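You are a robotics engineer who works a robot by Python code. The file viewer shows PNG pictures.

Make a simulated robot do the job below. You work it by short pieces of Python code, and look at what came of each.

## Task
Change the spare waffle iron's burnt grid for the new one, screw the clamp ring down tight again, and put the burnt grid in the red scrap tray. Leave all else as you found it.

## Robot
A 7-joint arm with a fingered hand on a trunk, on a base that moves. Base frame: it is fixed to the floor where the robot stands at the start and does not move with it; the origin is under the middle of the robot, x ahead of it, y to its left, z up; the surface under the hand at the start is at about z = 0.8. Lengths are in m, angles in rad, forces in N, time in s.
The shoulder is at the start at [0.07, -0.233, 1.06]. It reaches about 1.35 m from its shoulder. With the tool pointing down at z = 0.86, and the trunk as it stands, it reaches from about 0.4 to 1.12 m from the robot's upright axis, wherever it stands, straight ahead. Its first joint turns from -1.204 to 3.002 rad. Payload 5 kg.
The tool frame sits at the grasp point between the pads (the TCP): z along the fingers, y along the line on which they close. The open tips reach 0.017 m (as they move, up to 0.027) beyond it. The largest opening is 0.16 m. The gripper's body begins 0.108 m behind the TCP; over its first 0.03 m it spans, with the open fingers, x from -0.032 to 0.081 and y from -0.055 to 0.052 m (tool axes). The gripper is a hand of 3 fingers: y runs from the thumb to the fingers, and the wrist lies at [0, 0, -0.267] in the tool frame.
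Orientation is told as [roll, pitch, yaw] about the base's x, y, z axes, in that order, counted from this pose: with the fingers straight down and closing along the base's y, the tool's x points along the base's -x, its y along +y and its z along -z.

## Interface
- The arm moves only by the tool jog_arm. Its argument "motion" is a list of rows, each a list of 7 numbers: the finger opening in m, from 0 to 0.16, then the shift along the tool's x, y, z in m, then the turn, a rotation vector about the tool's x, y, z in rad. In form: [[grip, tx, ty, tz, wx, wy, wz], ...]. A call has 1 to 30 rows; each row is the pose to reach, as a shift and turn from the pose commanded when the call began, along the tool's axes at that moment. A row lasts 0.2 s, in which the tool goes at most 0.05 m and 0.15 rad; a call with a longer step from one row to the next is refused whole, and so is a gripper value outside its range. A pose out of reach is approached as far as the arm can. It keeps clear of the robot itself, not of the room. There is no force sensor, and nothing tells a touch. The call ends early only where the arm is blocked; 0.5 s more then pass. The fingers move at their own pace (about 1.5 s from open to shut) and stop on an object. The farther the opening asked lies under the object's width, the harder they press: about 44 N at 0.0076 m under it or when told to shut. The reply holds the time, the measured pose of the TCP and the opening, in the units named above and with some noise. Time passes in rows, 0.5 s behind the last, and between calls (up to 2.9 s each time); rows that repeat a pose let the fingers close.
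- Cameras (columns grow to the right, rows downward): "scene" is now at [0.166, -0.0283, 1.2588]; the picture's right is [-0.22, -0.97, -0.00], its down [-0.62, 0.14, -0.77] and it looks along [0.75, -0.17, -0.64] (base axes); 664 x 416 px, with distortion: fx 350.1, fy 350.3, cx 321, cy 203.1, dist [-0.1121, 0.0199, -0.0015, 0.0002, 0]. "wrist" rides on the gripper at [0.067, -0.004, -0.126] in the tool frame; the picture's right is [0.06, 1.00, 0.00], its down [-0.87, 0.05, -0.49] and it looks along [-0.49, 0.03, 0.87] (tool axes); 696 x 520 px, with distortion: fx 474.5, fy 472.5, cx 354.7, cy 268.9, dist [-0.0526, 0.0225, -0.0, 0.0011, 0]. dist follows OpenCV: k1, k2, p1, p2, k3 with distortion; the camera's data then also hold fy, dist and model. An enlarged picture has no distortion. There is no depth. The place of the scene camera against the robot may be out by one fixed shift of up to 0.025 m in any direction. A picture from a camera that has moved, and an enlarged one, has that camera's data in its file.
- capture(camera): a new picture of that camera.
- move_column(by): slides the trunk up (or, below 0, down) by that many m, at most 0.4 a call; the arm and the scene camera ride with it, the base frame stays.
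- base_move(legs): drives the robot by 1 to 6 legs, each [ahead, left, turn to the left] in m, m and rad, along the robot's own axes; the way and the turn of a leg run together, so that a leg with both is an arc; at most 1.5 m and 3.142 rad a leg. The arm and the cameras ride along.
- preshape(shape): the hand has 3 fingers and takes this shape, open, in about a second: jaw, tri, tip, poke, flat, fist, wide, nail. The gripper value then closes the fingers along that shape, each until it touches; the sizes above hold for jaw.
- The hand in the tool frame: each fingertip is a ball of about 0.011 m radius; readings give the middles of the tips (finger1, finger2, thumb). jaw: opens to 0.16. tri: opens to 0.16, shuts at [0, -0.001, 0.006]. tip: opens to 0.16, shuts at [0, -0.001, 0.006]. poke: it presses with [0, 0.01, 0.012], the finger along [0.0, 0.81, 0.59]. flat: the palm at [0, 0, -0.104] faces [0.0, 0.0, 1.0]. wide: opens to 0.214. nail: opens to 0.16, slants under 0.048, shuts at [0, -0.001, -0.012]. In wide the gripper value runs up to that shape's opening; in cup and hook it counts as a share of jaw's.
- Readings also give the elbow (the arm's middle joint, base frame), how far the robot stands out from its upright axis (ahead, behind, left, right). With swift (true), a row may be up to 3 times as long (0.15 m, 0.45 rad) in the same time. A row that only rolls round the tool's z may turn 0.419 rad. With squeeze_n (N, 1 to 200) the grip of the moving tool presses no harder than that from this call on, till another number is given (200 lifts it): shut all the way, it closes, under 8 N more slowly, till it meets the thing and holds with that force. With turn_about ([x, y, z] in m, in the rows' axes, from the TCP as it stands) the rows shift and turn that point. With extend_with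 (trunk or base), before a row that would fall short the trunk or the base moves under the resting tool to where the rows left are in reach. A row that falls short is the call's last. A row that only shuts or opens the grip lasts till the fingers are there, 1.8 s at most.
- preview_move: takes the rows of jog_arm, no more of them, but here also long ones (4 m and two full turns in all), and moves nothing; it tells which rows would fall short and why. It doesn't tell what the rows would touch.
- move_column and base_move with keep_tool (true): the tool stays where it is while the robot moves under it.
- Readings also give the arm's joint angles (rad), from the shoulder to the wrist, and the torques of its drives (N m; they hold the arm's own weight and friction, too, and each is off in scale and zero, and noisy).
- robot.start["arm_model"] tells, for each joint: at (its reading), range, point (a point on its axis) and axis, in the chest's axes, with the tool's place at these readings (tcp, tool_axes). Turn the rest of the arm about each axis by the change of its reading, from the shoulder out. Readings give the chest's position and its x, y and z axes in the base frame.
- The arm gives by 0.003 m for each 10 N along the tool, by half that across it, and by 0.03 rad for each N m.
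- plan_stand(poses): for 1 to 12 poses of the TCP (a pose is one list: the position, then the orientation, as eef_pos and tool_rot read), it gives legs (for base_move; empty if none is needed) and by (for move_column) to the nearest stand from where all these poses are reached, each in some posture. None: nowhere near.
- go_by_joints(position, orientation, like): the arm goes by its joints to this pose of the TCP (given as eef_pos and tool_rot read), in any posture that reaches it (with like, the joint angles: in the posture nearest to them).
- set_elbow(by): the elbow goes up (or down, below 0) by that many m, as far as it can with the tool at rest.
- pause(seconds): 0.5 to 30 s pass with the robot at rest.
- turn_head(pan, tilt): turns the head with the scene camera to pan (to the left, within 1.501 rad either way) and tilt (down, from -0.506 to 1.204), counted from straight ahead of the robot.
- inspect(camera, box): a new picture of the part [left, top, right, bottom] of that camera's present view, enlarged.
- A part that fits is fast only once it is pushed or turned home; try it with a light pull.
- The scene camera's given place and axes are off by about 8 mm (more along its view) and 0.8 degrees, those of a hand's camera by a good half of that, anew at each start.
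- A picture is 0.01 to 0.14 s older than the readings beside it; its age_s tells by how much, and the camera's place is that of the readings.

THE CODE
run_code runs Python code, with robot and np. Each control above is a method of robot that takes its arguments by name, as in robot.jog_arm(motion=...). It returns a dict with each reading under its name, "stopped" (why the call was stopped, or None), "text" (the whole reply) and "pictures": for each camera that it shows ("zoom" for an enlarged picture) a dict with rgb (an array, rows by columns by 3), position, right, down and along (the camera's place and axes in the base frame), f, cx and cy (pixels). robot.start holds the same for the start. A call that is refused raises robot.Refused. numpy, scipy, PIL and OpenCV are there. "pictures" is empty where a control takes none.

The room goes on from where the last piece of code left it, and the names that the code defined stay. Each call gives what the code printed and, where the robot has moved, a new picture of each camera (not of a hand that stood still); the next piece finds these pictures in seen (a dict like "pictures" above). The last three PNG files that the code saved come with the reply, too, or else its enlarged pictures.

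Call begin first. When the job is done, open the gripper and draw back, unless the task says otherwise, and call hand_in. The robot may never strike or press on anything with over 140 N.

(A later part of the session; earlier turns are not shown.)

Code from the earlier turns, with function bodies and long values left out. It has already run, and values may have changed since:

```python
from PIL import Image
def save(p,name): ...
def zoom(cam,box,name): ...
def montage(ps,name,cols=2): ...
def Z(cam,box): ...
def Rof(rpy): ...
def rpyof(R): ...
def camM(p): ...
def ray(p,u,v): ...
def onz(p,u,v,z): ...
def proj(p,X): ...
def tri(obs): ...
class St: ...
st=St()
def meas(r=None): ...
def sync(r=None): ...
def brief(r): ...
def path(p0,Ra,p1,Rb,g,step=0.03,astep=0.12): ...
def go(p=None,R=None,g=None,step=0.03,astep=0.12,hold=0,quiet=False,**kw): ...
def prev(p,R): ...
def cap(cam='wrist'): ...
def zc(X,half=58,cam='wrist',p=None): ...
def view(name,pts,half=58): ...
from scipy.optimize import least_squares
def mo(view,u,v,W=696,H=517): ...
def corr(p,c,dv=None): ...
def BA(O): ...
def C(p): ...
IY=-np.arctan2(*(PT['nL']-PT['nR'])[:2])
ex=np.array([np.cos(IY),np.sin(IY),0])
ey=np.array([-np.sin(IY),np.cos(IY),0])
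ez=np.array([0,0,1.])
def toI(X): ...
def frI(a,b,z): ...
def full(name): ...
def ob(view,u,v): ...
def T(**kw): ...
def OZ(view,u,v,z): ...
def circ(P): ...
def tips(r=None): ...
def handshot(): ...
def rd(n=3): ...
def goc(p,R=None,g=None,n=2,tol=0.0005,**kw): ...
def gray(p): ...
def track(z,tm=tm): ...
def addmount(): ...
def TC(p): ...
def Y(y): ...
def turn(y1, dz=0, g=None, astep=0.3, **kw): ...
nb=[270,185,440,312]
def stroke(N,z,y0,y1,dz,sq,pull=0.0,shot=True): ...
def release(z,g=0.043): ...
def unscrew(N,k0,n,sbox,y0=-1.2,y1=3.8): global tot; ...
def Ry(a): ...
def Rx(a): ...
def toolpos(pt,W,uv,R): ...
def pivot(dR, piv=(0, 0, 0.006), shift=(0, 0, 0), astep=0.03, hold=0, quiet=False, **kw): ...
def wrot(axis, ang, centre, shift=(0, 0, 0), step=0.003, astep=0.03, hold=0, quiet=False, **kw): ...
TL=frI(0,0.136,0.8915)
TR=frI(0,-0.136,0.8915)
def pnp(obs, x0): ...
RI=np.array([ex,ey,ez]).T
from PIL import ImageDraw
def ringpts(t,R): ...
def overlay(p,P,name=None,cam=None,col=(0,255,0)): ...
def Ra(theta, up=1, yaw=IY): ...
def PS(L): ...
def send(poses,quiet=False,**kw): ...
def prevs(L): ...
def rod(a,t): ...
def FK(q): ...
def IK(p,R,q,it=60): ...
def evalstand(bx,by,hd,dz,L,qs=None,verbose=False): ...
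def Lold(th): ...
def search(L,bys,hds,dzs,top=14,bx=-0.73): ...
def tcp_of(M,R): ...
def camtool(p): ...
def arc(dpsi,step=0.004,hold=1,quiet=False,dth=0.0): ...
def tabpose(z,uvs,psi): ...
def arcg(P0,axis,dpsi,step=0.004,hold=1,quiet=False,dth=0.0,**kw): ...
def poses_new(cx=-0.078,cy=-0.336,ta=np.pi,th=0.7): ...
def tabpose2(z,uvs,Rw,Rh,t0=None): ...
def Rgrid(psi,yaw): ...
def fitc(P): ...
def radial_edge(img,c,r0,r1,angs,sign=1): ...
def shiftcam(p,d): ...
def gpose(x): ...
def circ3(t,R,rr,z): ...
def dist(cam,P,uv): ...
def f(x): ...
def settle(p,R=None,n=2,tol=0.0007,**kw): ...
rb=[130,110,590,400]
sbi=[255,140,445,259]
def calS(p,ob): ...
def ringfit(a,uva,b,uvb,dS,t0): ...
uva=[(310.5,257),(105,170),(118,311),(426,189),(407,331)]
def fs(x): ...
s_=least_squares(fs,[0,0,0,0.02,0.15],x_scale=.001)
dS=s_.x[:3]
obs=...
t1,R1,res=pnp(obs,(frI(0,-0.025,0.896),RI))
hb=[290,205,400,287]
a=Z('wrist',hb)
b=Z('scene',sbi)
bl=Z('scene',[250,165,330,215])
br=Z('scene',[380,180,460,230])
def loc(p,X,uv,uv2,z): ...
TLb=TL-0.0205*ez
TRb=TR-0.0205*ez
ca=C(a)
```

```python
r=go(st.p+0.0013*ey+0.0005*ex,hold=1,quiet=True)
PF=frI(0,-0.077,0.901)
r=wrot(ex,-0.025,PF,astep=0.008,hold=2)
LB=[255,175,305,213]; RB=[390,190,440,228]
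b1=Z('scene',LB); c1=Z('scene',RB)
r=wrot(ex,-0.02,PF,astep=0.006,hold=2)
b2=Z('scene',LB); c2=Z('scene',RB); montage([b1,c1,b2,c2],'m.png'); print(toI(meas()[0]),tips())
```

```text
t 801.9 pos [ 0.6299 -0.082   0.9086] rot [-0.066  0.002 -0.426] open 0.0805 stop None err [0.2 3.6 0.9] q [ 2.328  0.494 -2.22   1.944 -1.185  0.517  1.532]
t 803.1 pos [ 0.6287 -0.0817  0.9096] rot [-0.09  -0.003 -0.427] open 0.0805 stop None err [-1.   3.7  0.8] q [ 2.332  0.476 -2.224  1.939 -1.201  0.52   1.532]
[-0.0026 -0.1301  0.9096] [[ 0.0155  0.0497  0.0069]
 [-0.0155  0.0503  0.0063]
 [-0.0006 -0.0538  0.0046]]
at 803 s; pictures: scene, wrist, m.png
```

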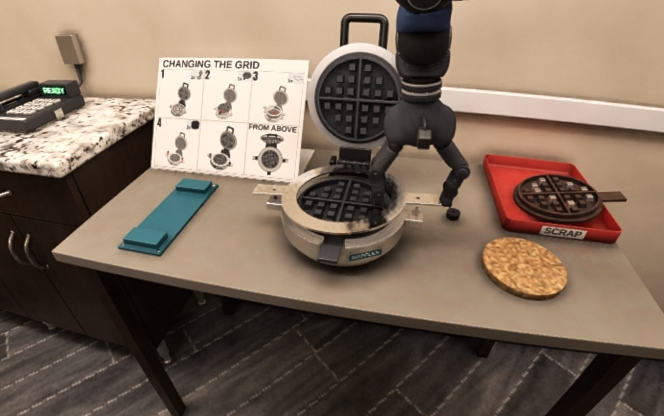

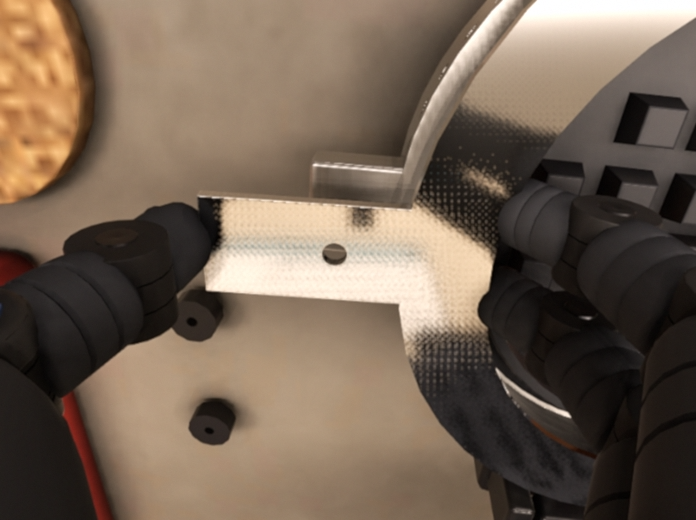

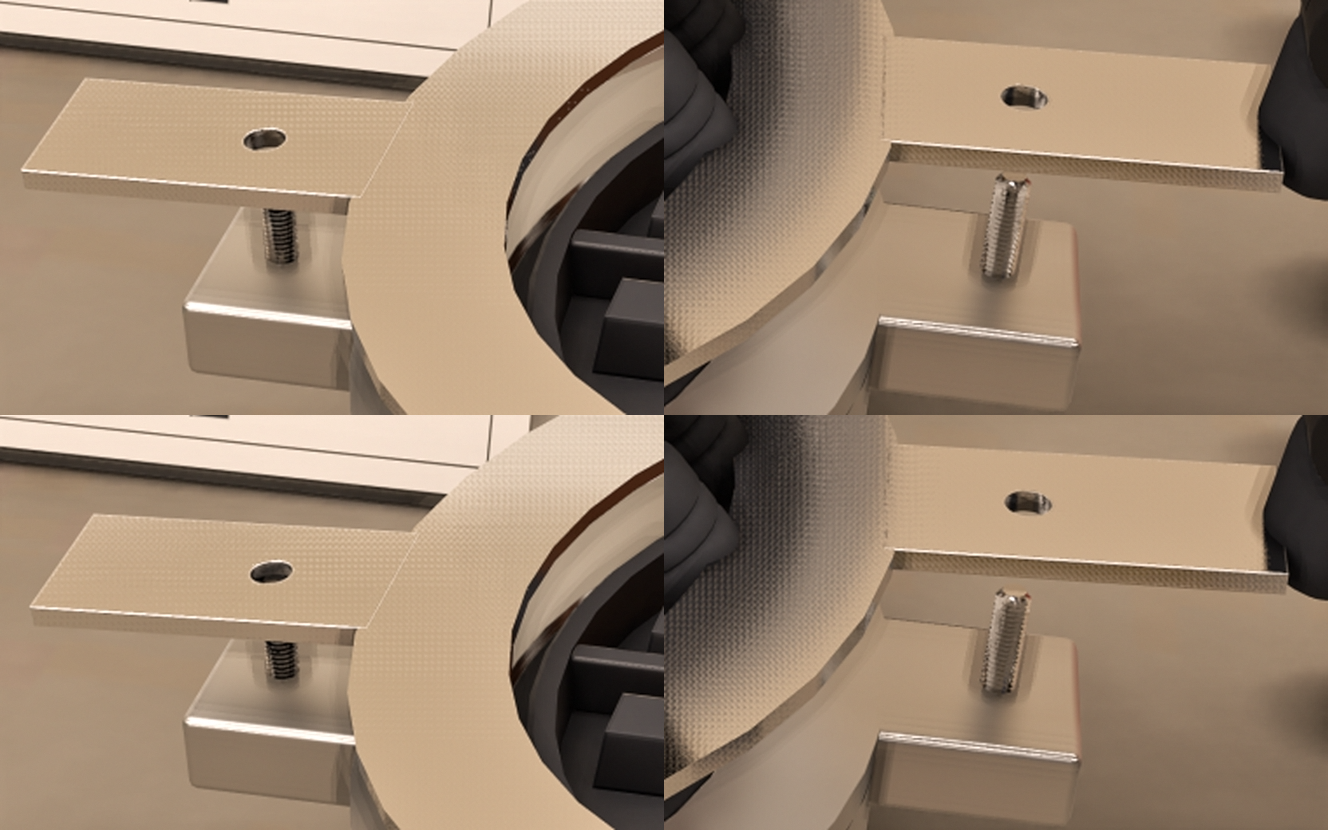

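```python
r=wrot(ex,-0.025,PF,astep=0.006,hold=2)
b2=Z('scene',LB); c2=Z('scene',RB); a=Z('wrist',hb); a2=Z('wrist',rb); montage([b2,c2,a,a2],'m.png'); print(toI(meas()[0]),tips())
```

```text
t 804.6 pos [ 0.6307 -0.081   0.9102] rot [-0.111  0.002 -0.429] open 0.0802 stop None err [ 0.9  4.2 -0. ] q [ 2.332  0.461 -2.225  1.93  -1.215  0.531  1.529]
[-0.0011 -0.1286  0.9102] [[ 0.0155  0.0497  0.0069]
 [-0.0154  0.0487  0.0056]
 [-0.0006 -0.0538  0.0046]]
at 805 s; pictures: scene, wrist, m.png
```

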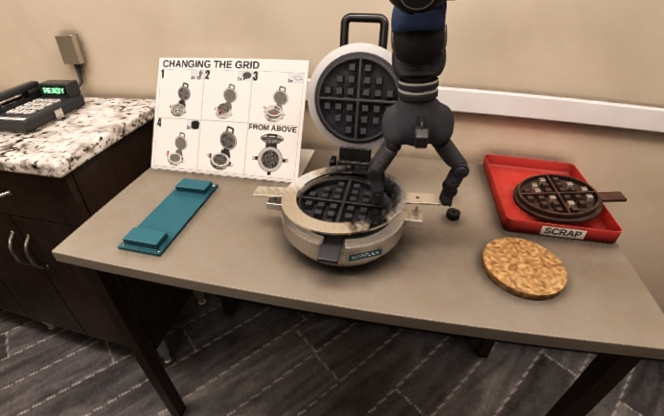

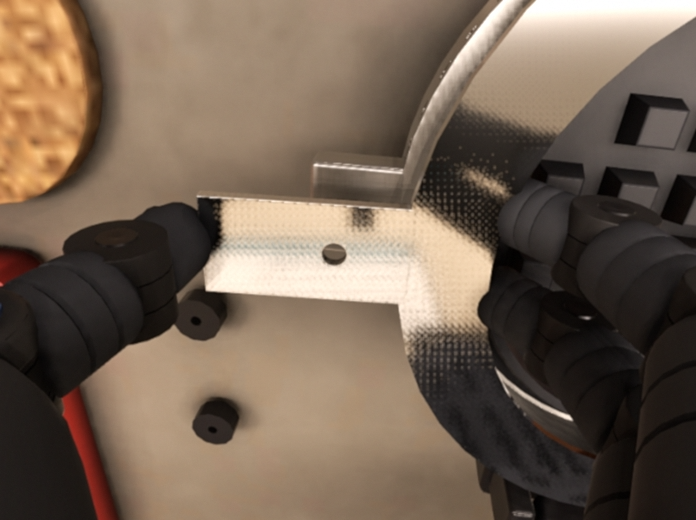

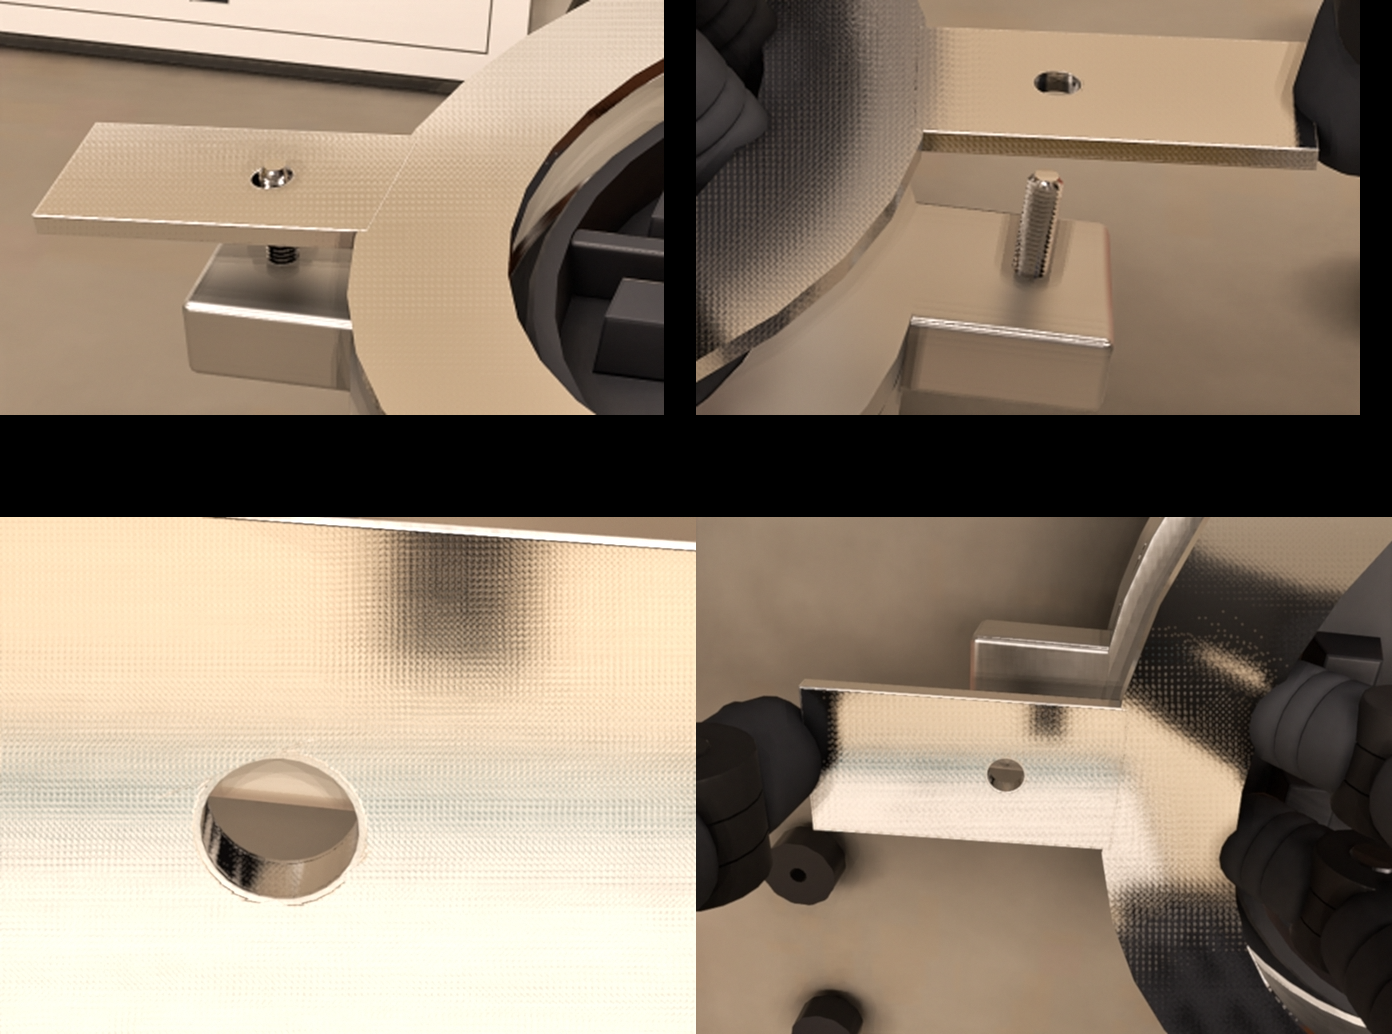

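```python
def nearhole(a2):
    obs=[(C(a2),m_,uv,1) for m_,uv in zip([(0,-0.136,0),(-0.016,-0.176,0),(0.016,-0.176,0),(-0.016,-0.1149,0),(0.016,-0.1149,0)],uva)]
    t1,R1,res=pnp(obs,(frI(0,0,0.896),RI)); return toI(t1+R1@[0,-0.136,0]),toI(t1+R1@[0,-0.077,-0.002])
print('front',toI(onz(C(a2),320,124,0.871)),'rear',toI(onz(C(a),283,286,0.871)),'hole',nearhole(a2))
r=go(st.p-0.003*ez,step=0.001,hold=3)
b2=Z('scene',LB); c2=Z('scene',RB); a=Z('wrist',hb); a2=Z('wrist',rb); f2=Z('scene',[350,180,410,228]); montage([b2,c2,a,a2,f2],'m.png'); print(toI(meas()[0]),tips(),nearhole(a2))
```

```text
front [-0.0186 -0.1381  0.871 ] rear [ 0.0158 -0.139   0.871 ] hole (array([-0.0029, -0.1341,  0.9099]), array([-0.0026, -0.0755,  0.9026]))
t 805.9 pos [ 0.6291 -0.0804  0.9084] rot [-0.111  0.002 -0.429] open 0.0802 stop None err [-0.7  4.8  1.2] q [ 2.328  0.461 -2.225  1.932 -1.213  0.525  1.531]
[-0.0028 -0.1287  0.9084] [[ 0.0155  0.0497  0.0069]
 [-0.0154  0.0487  0.0056]
 [-0.0006 -0.0538  0.0046]] (array([-0.0002, -0.1342,  0.9059]), array([ 0.    , -0.0756,  0.8984]))
at 806 s; pictures: scene, wrist, m.png
```

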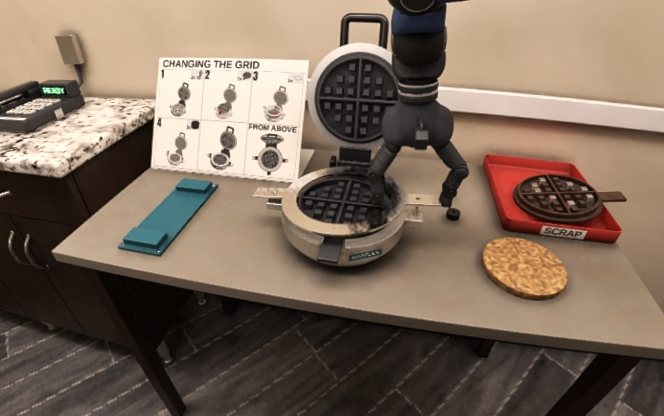

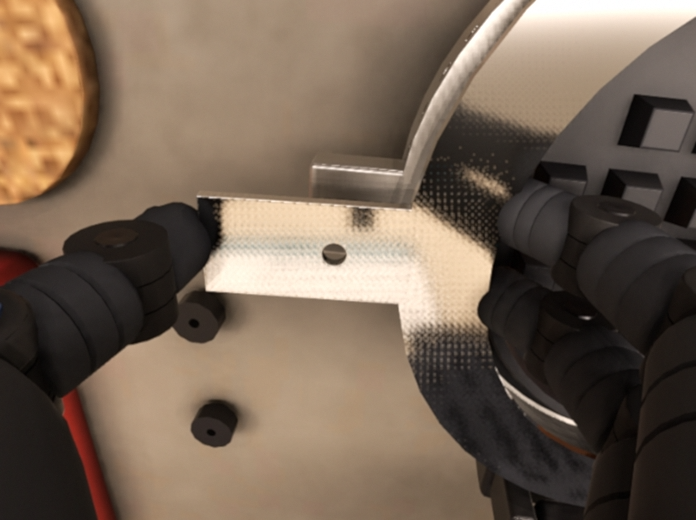

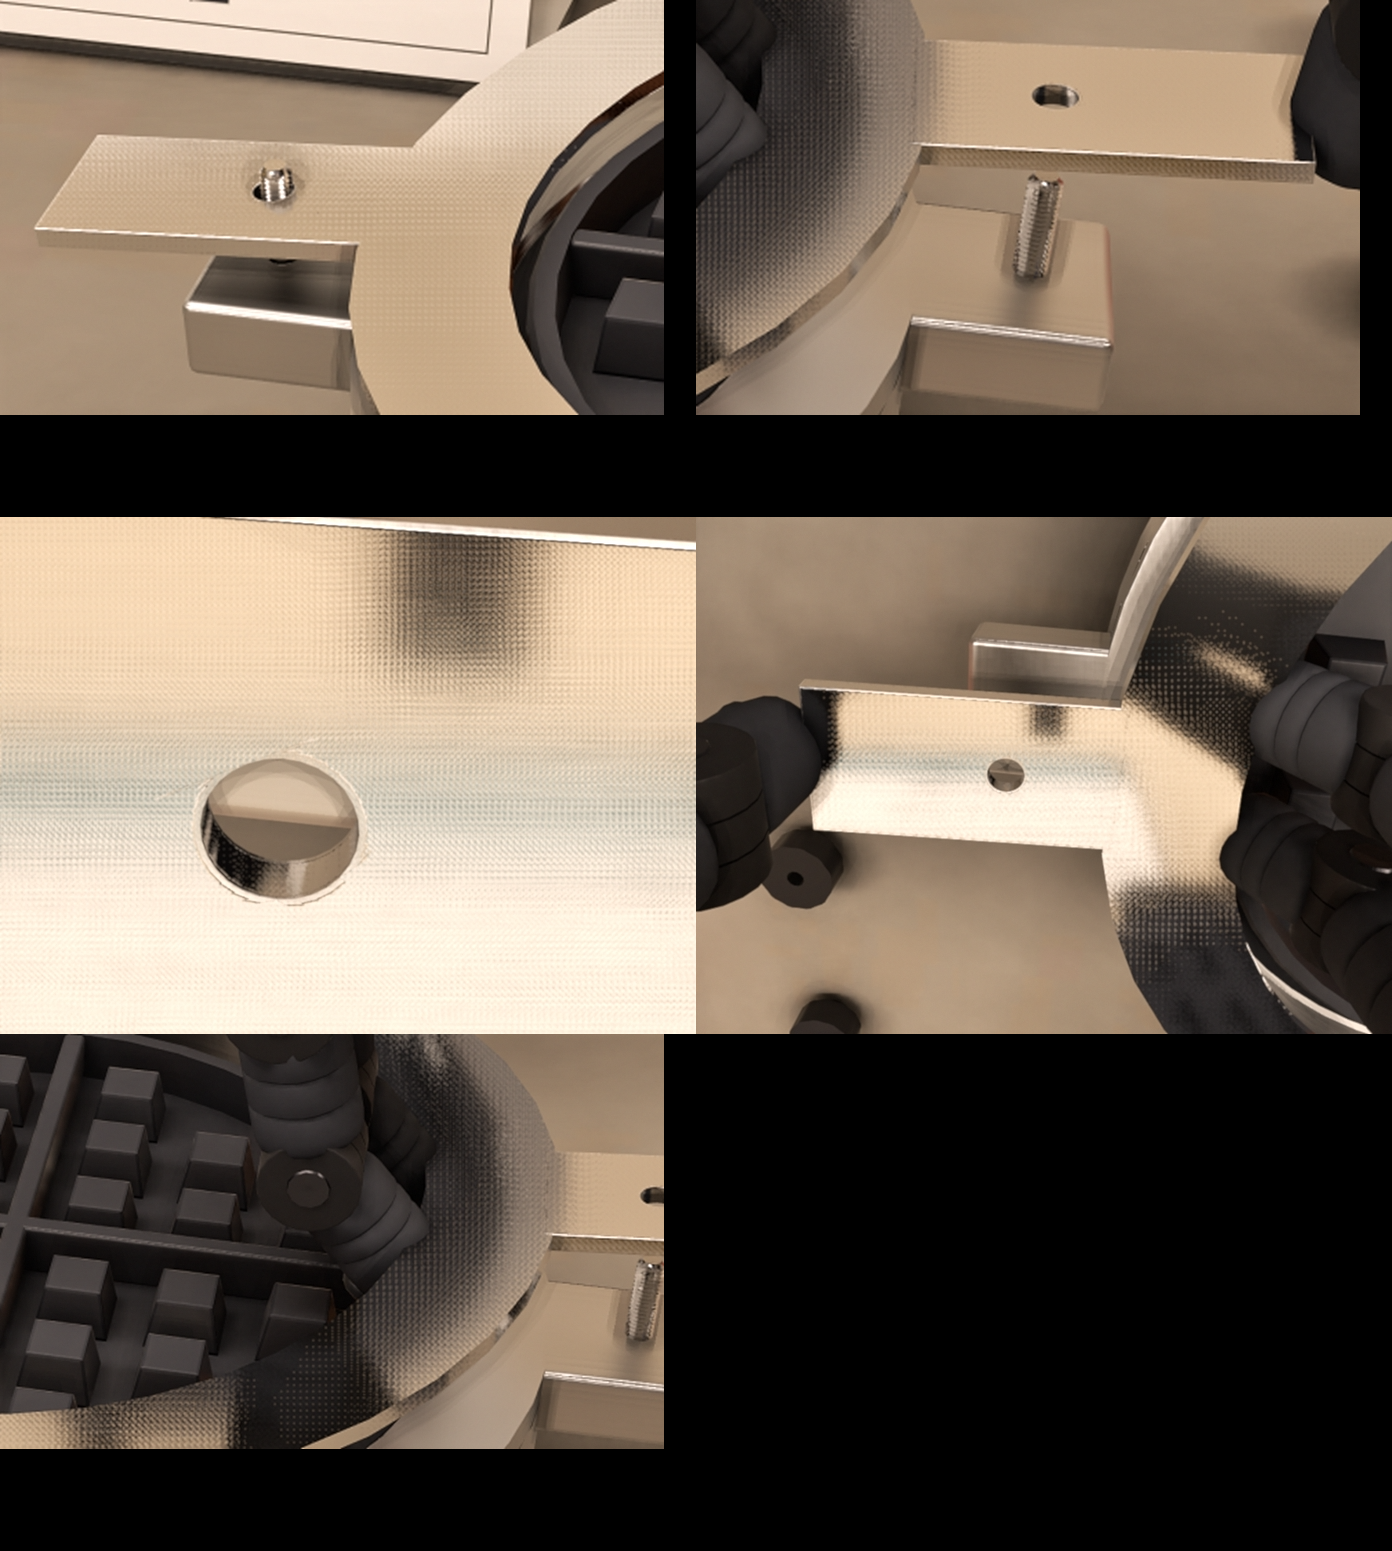

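```python
def W(p,m=None,Rm=None):
    if m is None: m,Rm=meas()
    q=dict(TC(p)); q['position']=m+Rm@q['position']
    for k in ('right','down','along'): q[k]=Rm@np.array(q[k])
    return q
def nearhole2(a2):
    obs=[(W(a2),m_,uv,1) for m_,uv in zip([(0,-0.136,0),(-0.016,-0.176,0),(0.016,-0.176,0),(-0.016,-0.1149,0),(0.016,-0.1149,0)],uva)]
    t1,R1,res=pnp(obs,(frI(0,0,0.896),RI)); return toI(t1+R1@[0,-0.136,0]),toI(t1+R1@[0,-0.077,-0.002])
g_=a2['rgb'].astype(float).mean(2); print(g_[112:140,320].round())
g_=a['rgb'].astype(float).mean(2); print(g_[285:315,283].round())
print('front',toI(onz(W(a2),320,126,0.8705)),'rear',toI(onz(W(a),283,302,0.8705)),'hole',nearhole2(a2))
for z_ in (0.905,0.907): print(loc(c2,TR,(349,178),(359,96),z_))
```

```text
[114. 115. 113. 112. 111. 113. 112. 113. 113. 113. 109. 116. 161. 184. 150. 155. 181. 234. 251. 203. 125.  97.  98.  97.  95.  95.  93.  92.]
[193. 193. 194. 194. 193. 193. 190. 188. 180. 168. 162. 158. 154. 149. 145. 144. 143. 144. 142. 124. 101.  99. 101. 100. 100. 101. 101. 101. 102.
 100.]
front [-0.0182 -0.1372  0.8705] rear [ 0.0165 -0.1381  0.8705] hole (array([-0.0027, -0.1332,  0.908 ]), array([-0.0024, -0.0747,  0.9006]))
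[ 0.0049 -0.1357  0.905 ]
[ 0.0018 -0.1353  0.907 ]
at 806 s; pictures: none, as the robot has not moved
```

```python
r=wrot(ez,0.0068,TL,shift=-0.0022*ez-0.0004*ey,step=0.001,hold=3)
b2=Z('scene',LB); c2=Z('scene',RB); a=Z('wrist',hb); a2=Z('wrist',rb); montage([b2,c2,a,a2],'m.png'); print(toI(meas()[0]),tips(),nearhole2(a2))
g_=a2['rgb'].astype(float).mean(2); k=112+np.argmax(g_[112:145,320]); print(k,toI(onz(W(a2),320,k-1,0.8705)))
g_=a['rgb'].astype(float).mean(2); k=270+np.argmin(np.diff(g_[270:338,283])); print(k,toI(onz(W(a),283,k+0.5,0.8705)))
```

```text
t 807.2 pos [ 0.6297 -0.0839  0.9062] rot [-0.111  0.002 -0.425] open 0.0801 stop None err [-1.6  2.4  1.2] q [ 2.327  0.463 -2.227  1.93  -1.213  0.522  1.524]
[-0.0008 -0.1316  0.9062] [[ 0.0155  0.0497  0.0069]
 [-0.0154  0.0487  0.0056]
 [-0.0006 -0.0538  0.0046]] (array([-0.0007, -0.1362,  0.9058]), array([-0.0006, -0.0776,  0.8984]))
125 [-0.0173 -0.14    0.8705]
290 [ 0.0166 -0.1407  0.8705]
at 807 s; pictures: scene, wrist, m.png
```

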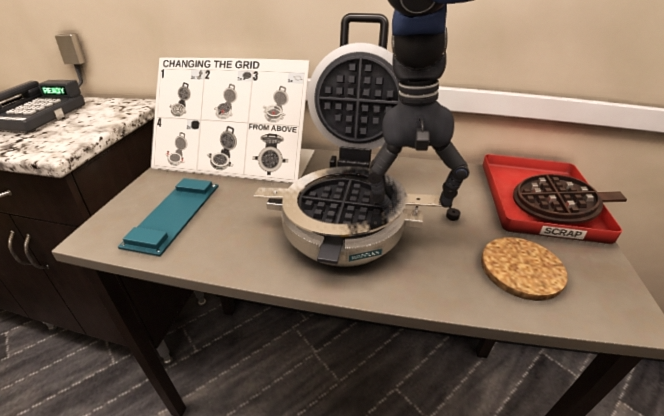

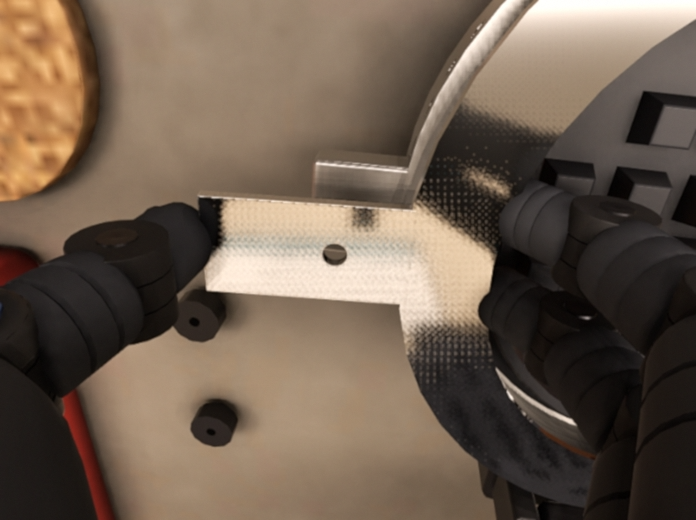

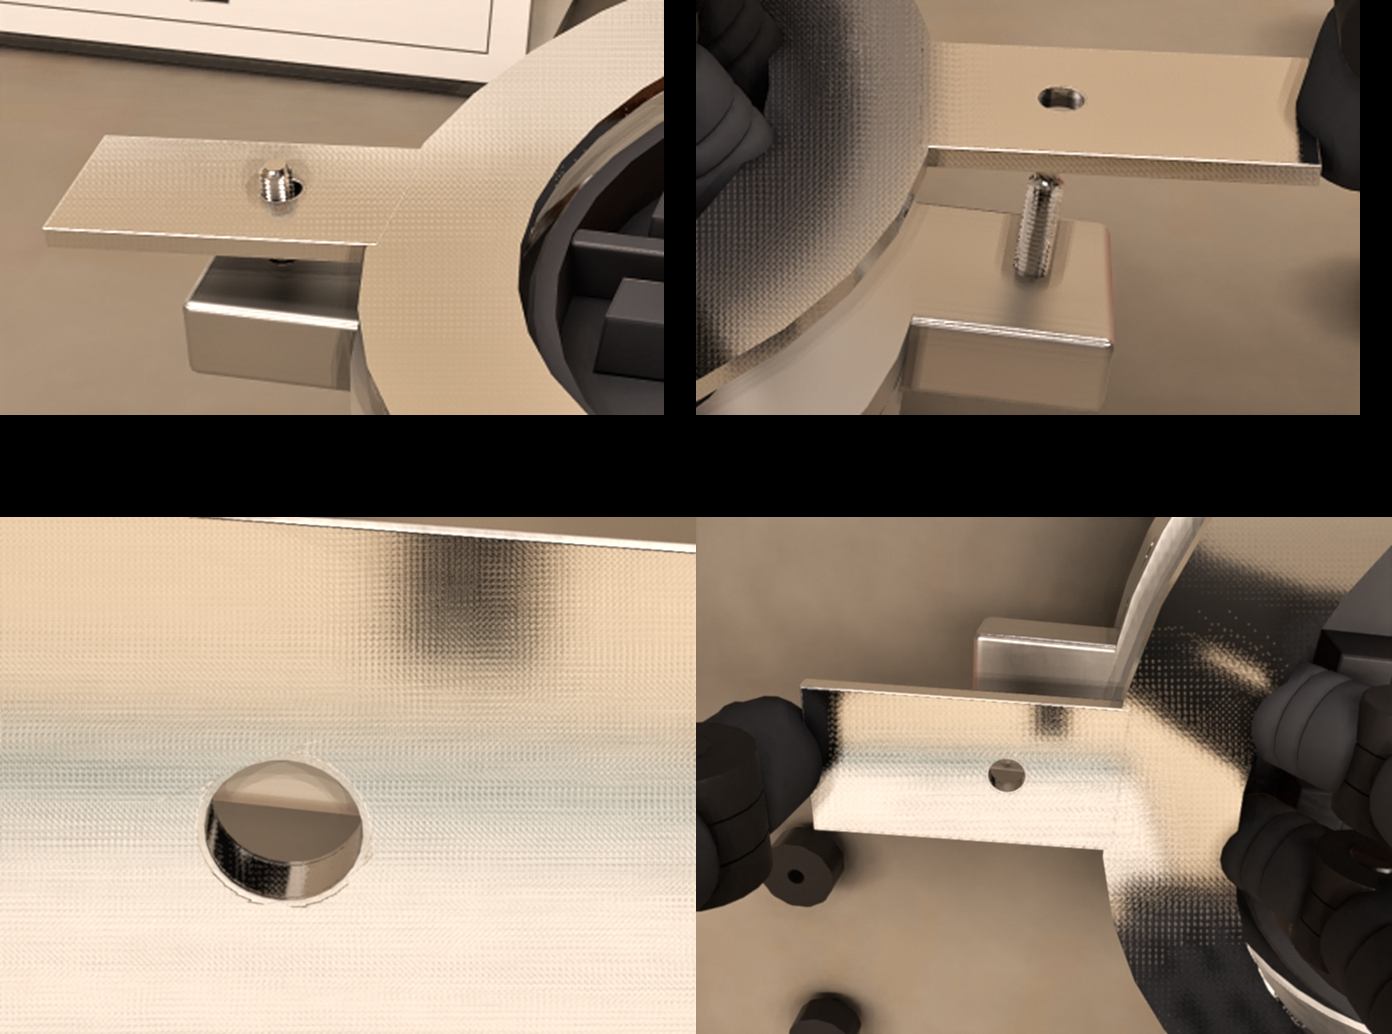

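```python
r=go(st.p+0.0007*ey,hold=2,quiet=True)
r=go(g=0.098,hold=2)
b2=Z('scene',LB); c2=Z('scene',RB); a2=Z('wrist',rb); b=Z('scene',sbi); montage([b2,c2,a2,b],'m.png')
r=go(st.p+0.04*ez,step=0.01,hold=1)
```

```text
t 809.5 pos [ 0.6309 -0.0835  0.9077] rot [-0.109  0.002 -0.426] open 0.096 stop None err [-0.7  2.2  2.7] q [ 2.327  0.463 -2.227  1.929 -1.215  0.524  1.522]
t 810.8 pos [ 0.6319 -0.0822  0.9471] rot [-0.109  0.004 -0.426] open 0.096 stop None err [0.3 3.5 2.1] q [ 2.365  0.457 -2.208  1.901 -1.257  0.578  1.489]
at 811 s; pictures: scene, wrist, m.png
```

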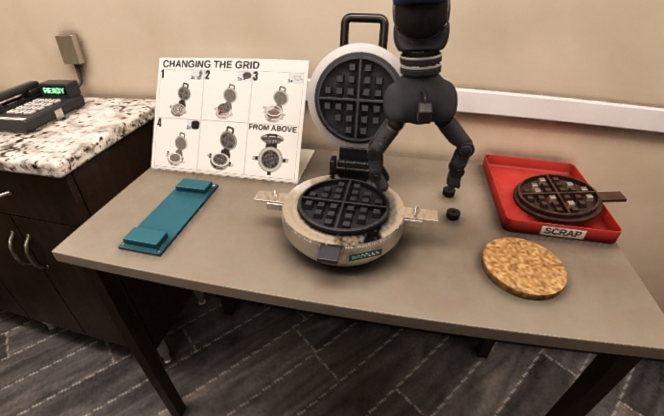

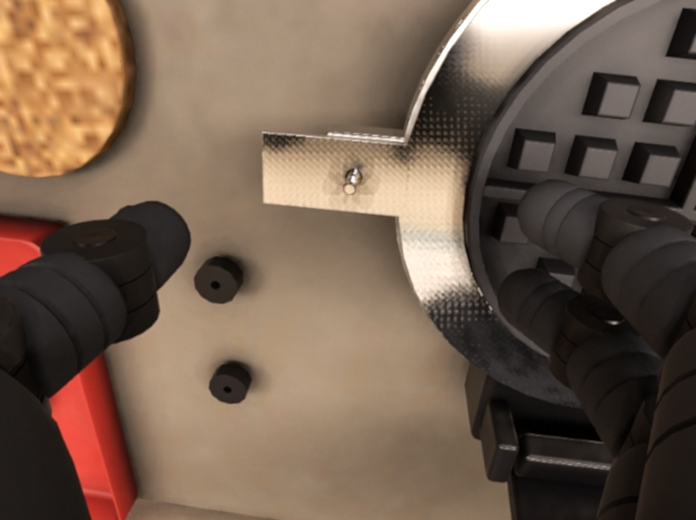

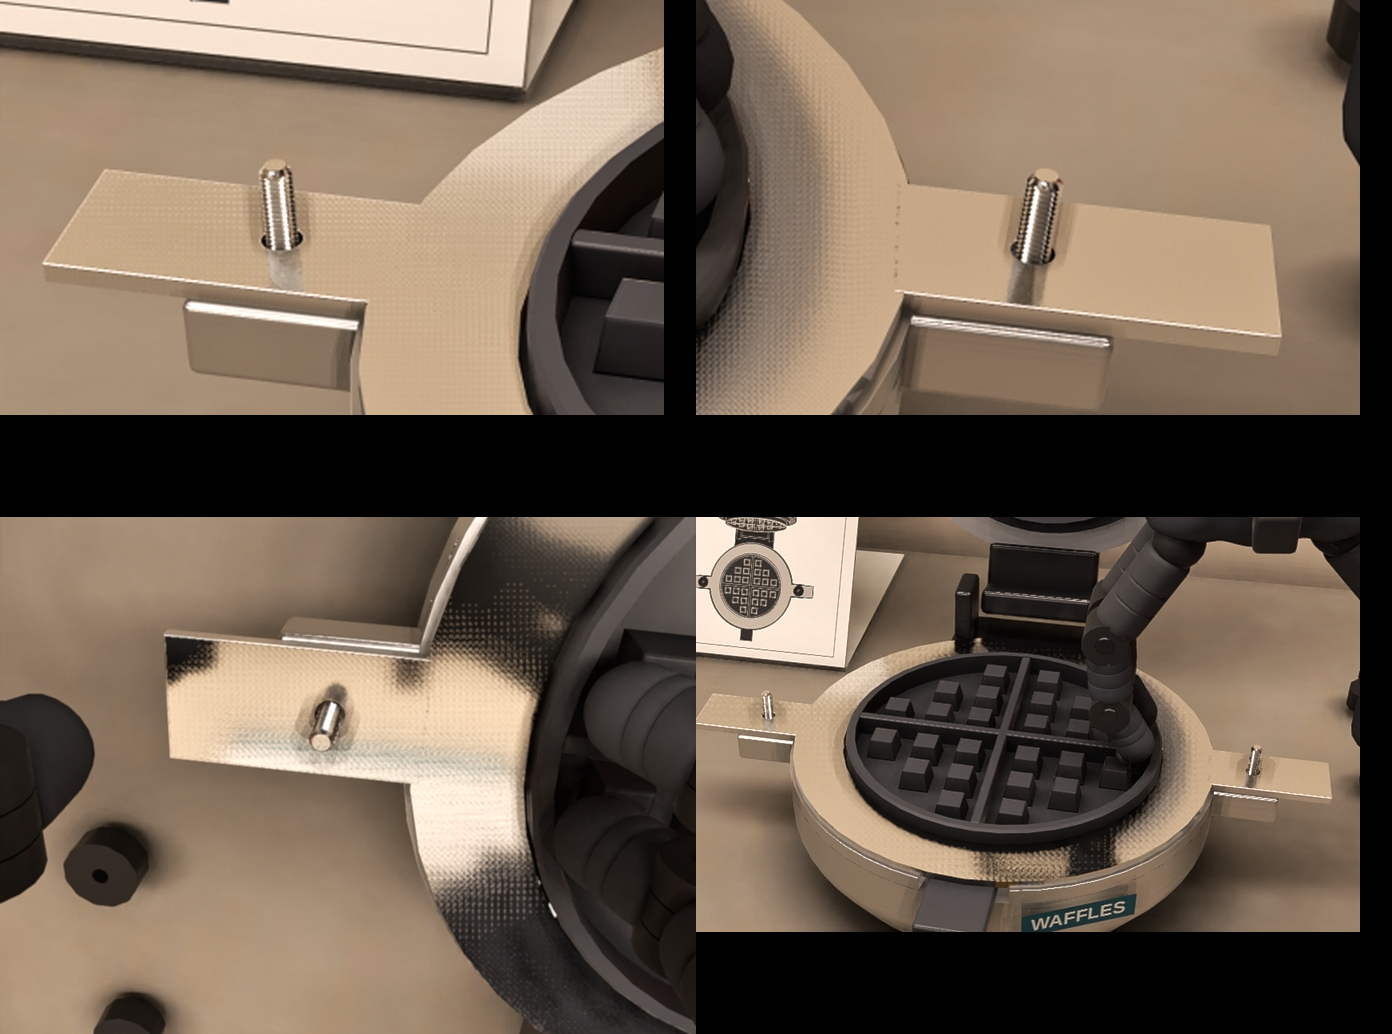

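```python
r=go(frI(0.10,-0.225,0.94),Y(IY),g=0.043,step=0.02,hold=1)
for N in (TL,TR):
    print(prevs([(np.r_[N[:2],0.93],Y(IY))]+[(np.r_[N[:2],0.90],Y(y_)) for y_ in (-1.2,0,1.2,2.4)]), )
print(r["joints allow a turn about the tool's z of"],nb)
r=settle(frI(0.10,-0.225,0.85),step=0.015)
a=Z('wrist',nb); save(a,'m.png')
```

```text
t 812.8 pos [ 0.6827 -0.2069  0.9409] rot [-0.007  0.    -0.432] open 0.0413 stop None err [-0.1  3.7  0.9] q [ 2.36   0.585 -2.328  1.744 -1.216  0.572  1.232]
every row is in reach
fingertips at the last pose, as now bent (base frame): [[0.731, 0.129, 0.893], [0.709, 0.149, 0.893], [0.764, 0.187, 0.895]]
every row is in reach
fingertips at the last pose, as now bent (base frame): [[0.618, -0.118, 0.895], [0.596, -0.098, 0.895], [0.651, -0.06, 0.896]]
[1.745, -4.189] [270, 185, 440, 312]
settled [ 0.0991 -0.2252  0.8505] target [ 0.1   -0.225  0.85 ] [-0.007, -0.002, -0.432]
at 816 s; pictures: scene, wrist, m.png
```

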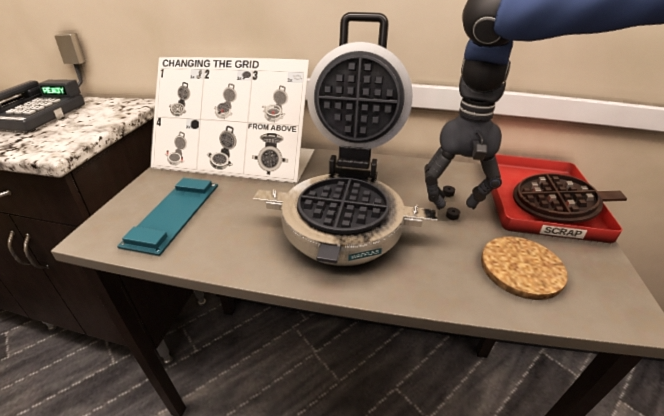

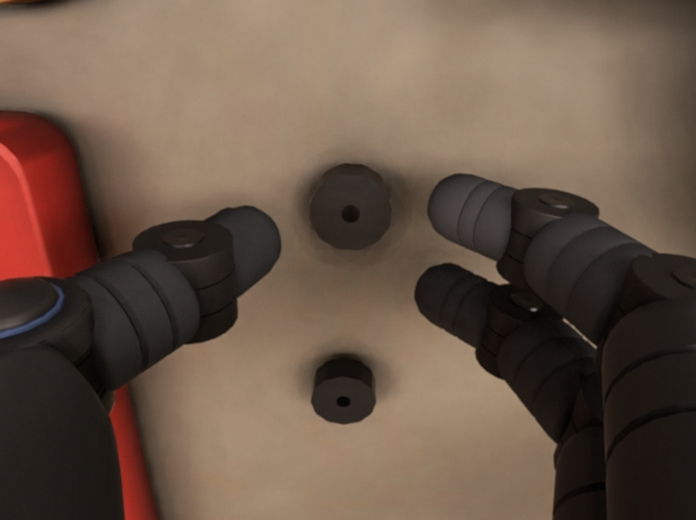

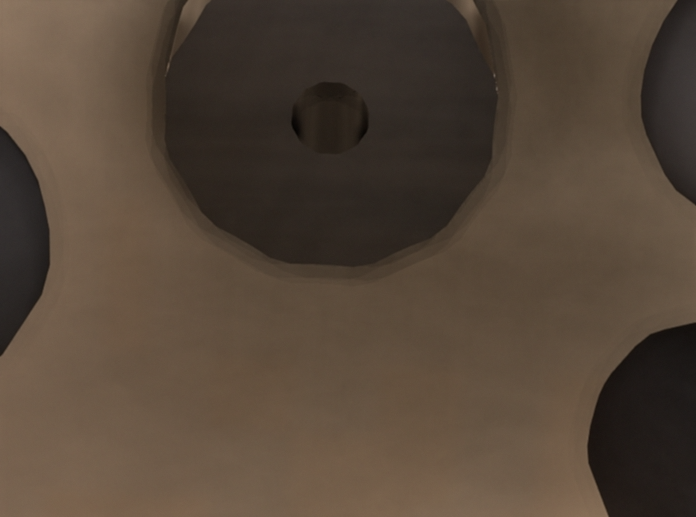

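```python
X=onz(W(a),330,118,0.819); print(toI(X), toI(meas()[0]))
d=X-meas()[0]; d[2]=0
r=go(st.p+d+[0,0,0.8215-meas()[0][2]],step=0.006,hold=3); print(toI(meas()[0]))
def nutview(name='m.png'):
    a=Z('wrist',nb); im=Image.fromarray(a['rgb'].copy()); d_=ImageDraw.Draw(im)
    for dz in (0.0,0.003,0.006):
        u_,v_=proj(TC(a),np.array([0,0,dz]))[0]; d_.ellipse([u_-2,v_-2,u_+2,v_+2],fill=(0,255,0))
    im.save(name); return a
a=nutview(); print(proj(TC(a),np.array([[0,0,0.003]])))
```

```text
[ 0.0988 -0.2254  0.819 ] [ 0.0991 -0.2252  0.8505]
t 817.7 pos [ 0.6822 -0.2119  0.8219] rot [-0.007 -0.002 -0.432] open 0.042 stop None err [-0.9  2.5  1.3] q [ 2.152  0.658 -2.232  1.777 -1.213  0.374  1.257]
[ 0.1    -0.2264  0.8219]
[[328.0811 269.0522]]
at 818 s; pictures: scene, wrist, m.png
```

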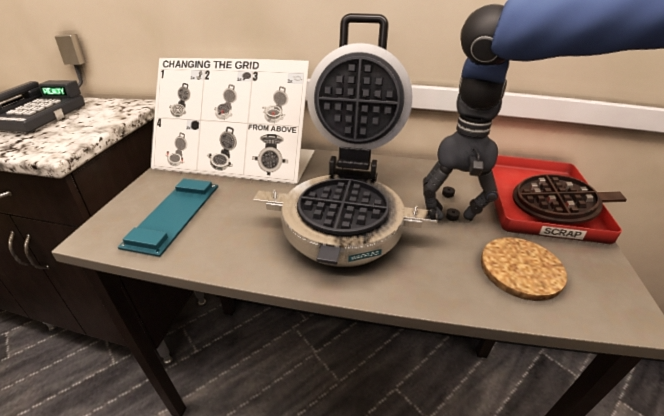

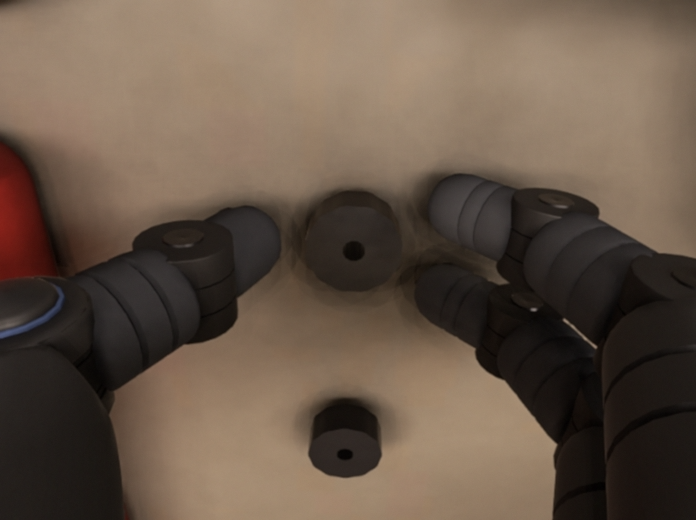

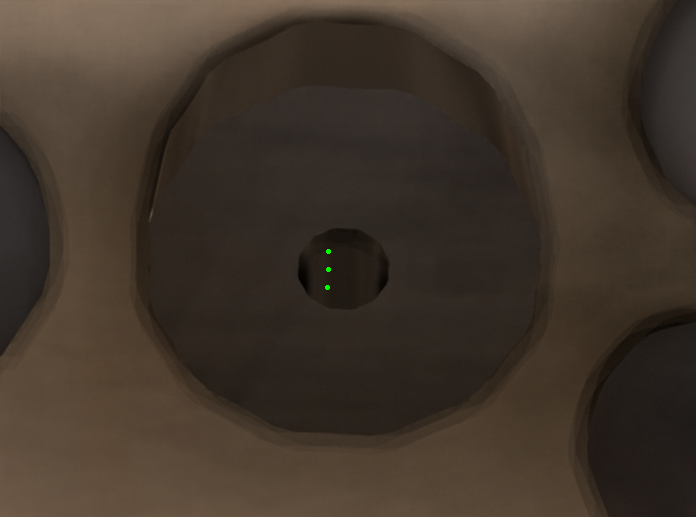

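```python
r=go(st.p+0.0011*ey-0.001*ez,hold=2); 
r=go(g=0.0,squeeze_n=8); r=go(g=0.0,squeeze_n=20,hold=1); print(tips())
a1=nutview('a.png')
r=go(st.p+0.03*ez,step=0.008,hold=1)
r=go(frI(0.07,-0.2,0.94),step=0.02,hold=1)
a=nutview('b.png'); montage([np.array(Image.open('a.png')),np.array(Image.open('b.png'))],'m.png')
```

```text
t 818.4 pos [ 0.6839 -0.2092  0.8204] rot [-0.007 -0.002 -0.432] open 0.042 stop None err [0.3 4.2 0.8] q [ 2.149  0.654 -2.231  1.775 -1.213  0.374  1.258]
t 819.9 pos [ 0.6839 -0.2092  0.8205] rot [-0.007 -0.002 -0.432] open 0.0166 stop None err [0.3 4.2 0.9] q [ 2.149  0.654 -2.231  1.775 -1.213  0.374  1.258]
t 820.5 pos [ 0.6838 -0.2092  0.8204] rot [-0.007 -0.002 -0.432] open 0.0153 stop None err [0.2 4.2 0.8] q [ 2.149  0.654 -2.231  1.775 -1.213  0.374  1.258]
[[ 0.0142  0.02    0.0068]
 [-0.0153  0.0173  0.0063]
 [-0.0009 -0.0189  0.0047]]
t 821.7 pos [ 0.6839 -0.2082  0.852 ] rot [-0.007 -0.002 -0.432] open 0.0152 stop None err [0.3 5.2 2.4] q [ 2.182  0.654 -2.211  1.768 -1.25   0.407  1.246]
t 823.3 pos [ 0.665  -0.1728  0.9398] rot [-0.007 -0.002 -0.432] open 0.0154 stop None err [-0.9  2.6 -0.2] q [ 2.288  0.627 -2.159  1.798 -1.33   0.51   1.283]
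at 823 s; pictures: scene, wrist, a.png, b.png, m.png
```

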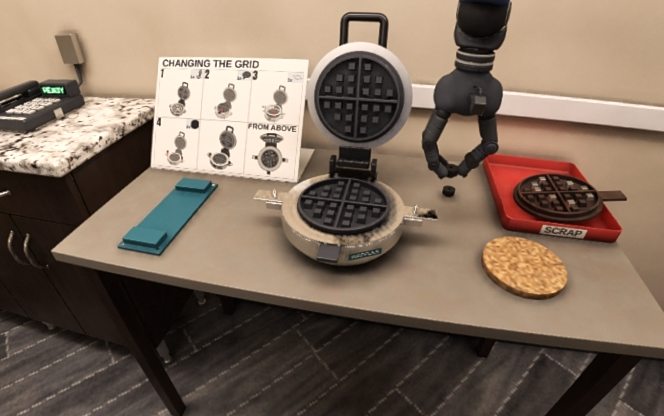

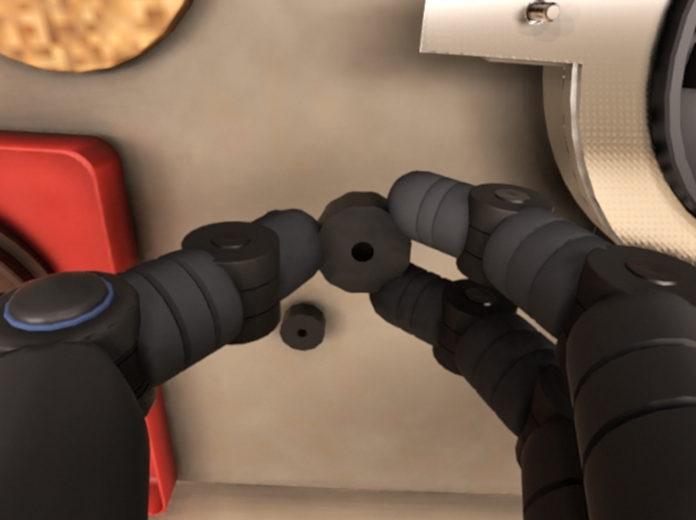

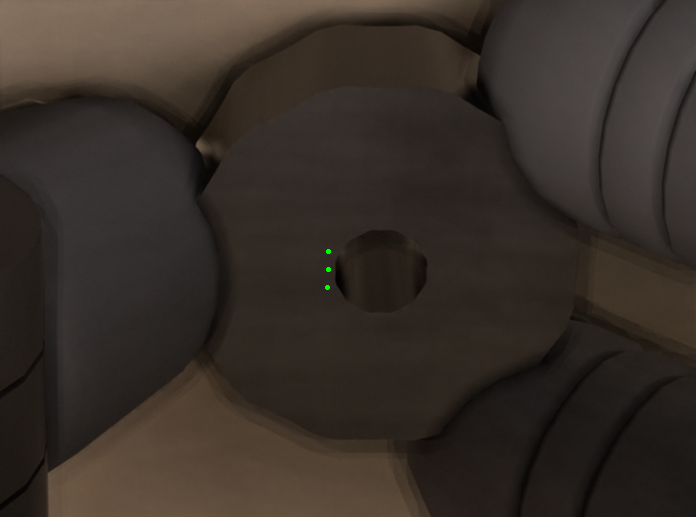

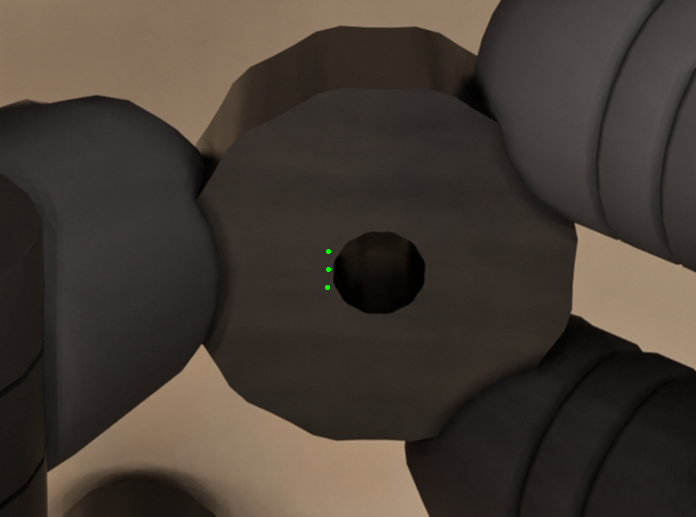

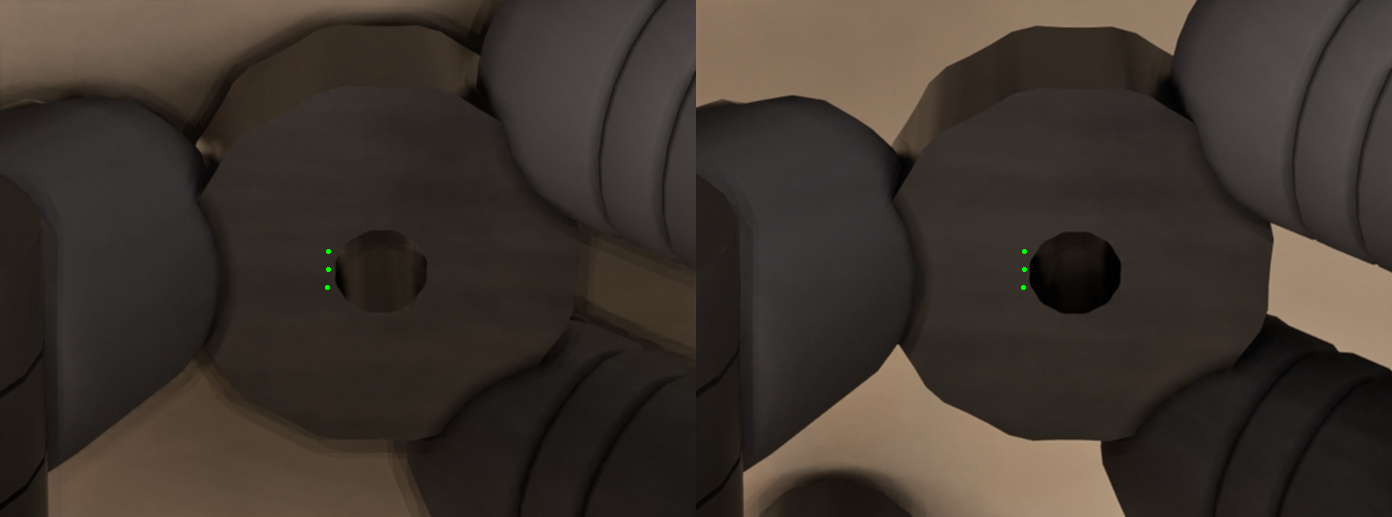

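```python
nt=onz(TC(a),379,272,0.002); print(nt)
def nut_to(X,z,**kw):
    p=np.array([X[0],X[1],z]); o=st.R@nt; p[:2]-=o[:2]; return settle(p,**kw)
r=go(frI(0.0,-0.1,0.945),step=0.025,quiet=True)
r=nut_to(TL,0.942,step=0.025)
sb2=[290,130,420,227]
a=Z('wrist',sb2); w=cap(); montage([overlay(a,[TL],cam=W(a)),w],'m.png')
```

```text
[0.0005 0.0038 0.002 ]
settled [0.0013 0.1326 0.9412] target [0.0005 0.1322 0.942 ] [-0.008, 0.0, -0.424]
at 829 s; pictures: scene, wrist, m.png
```

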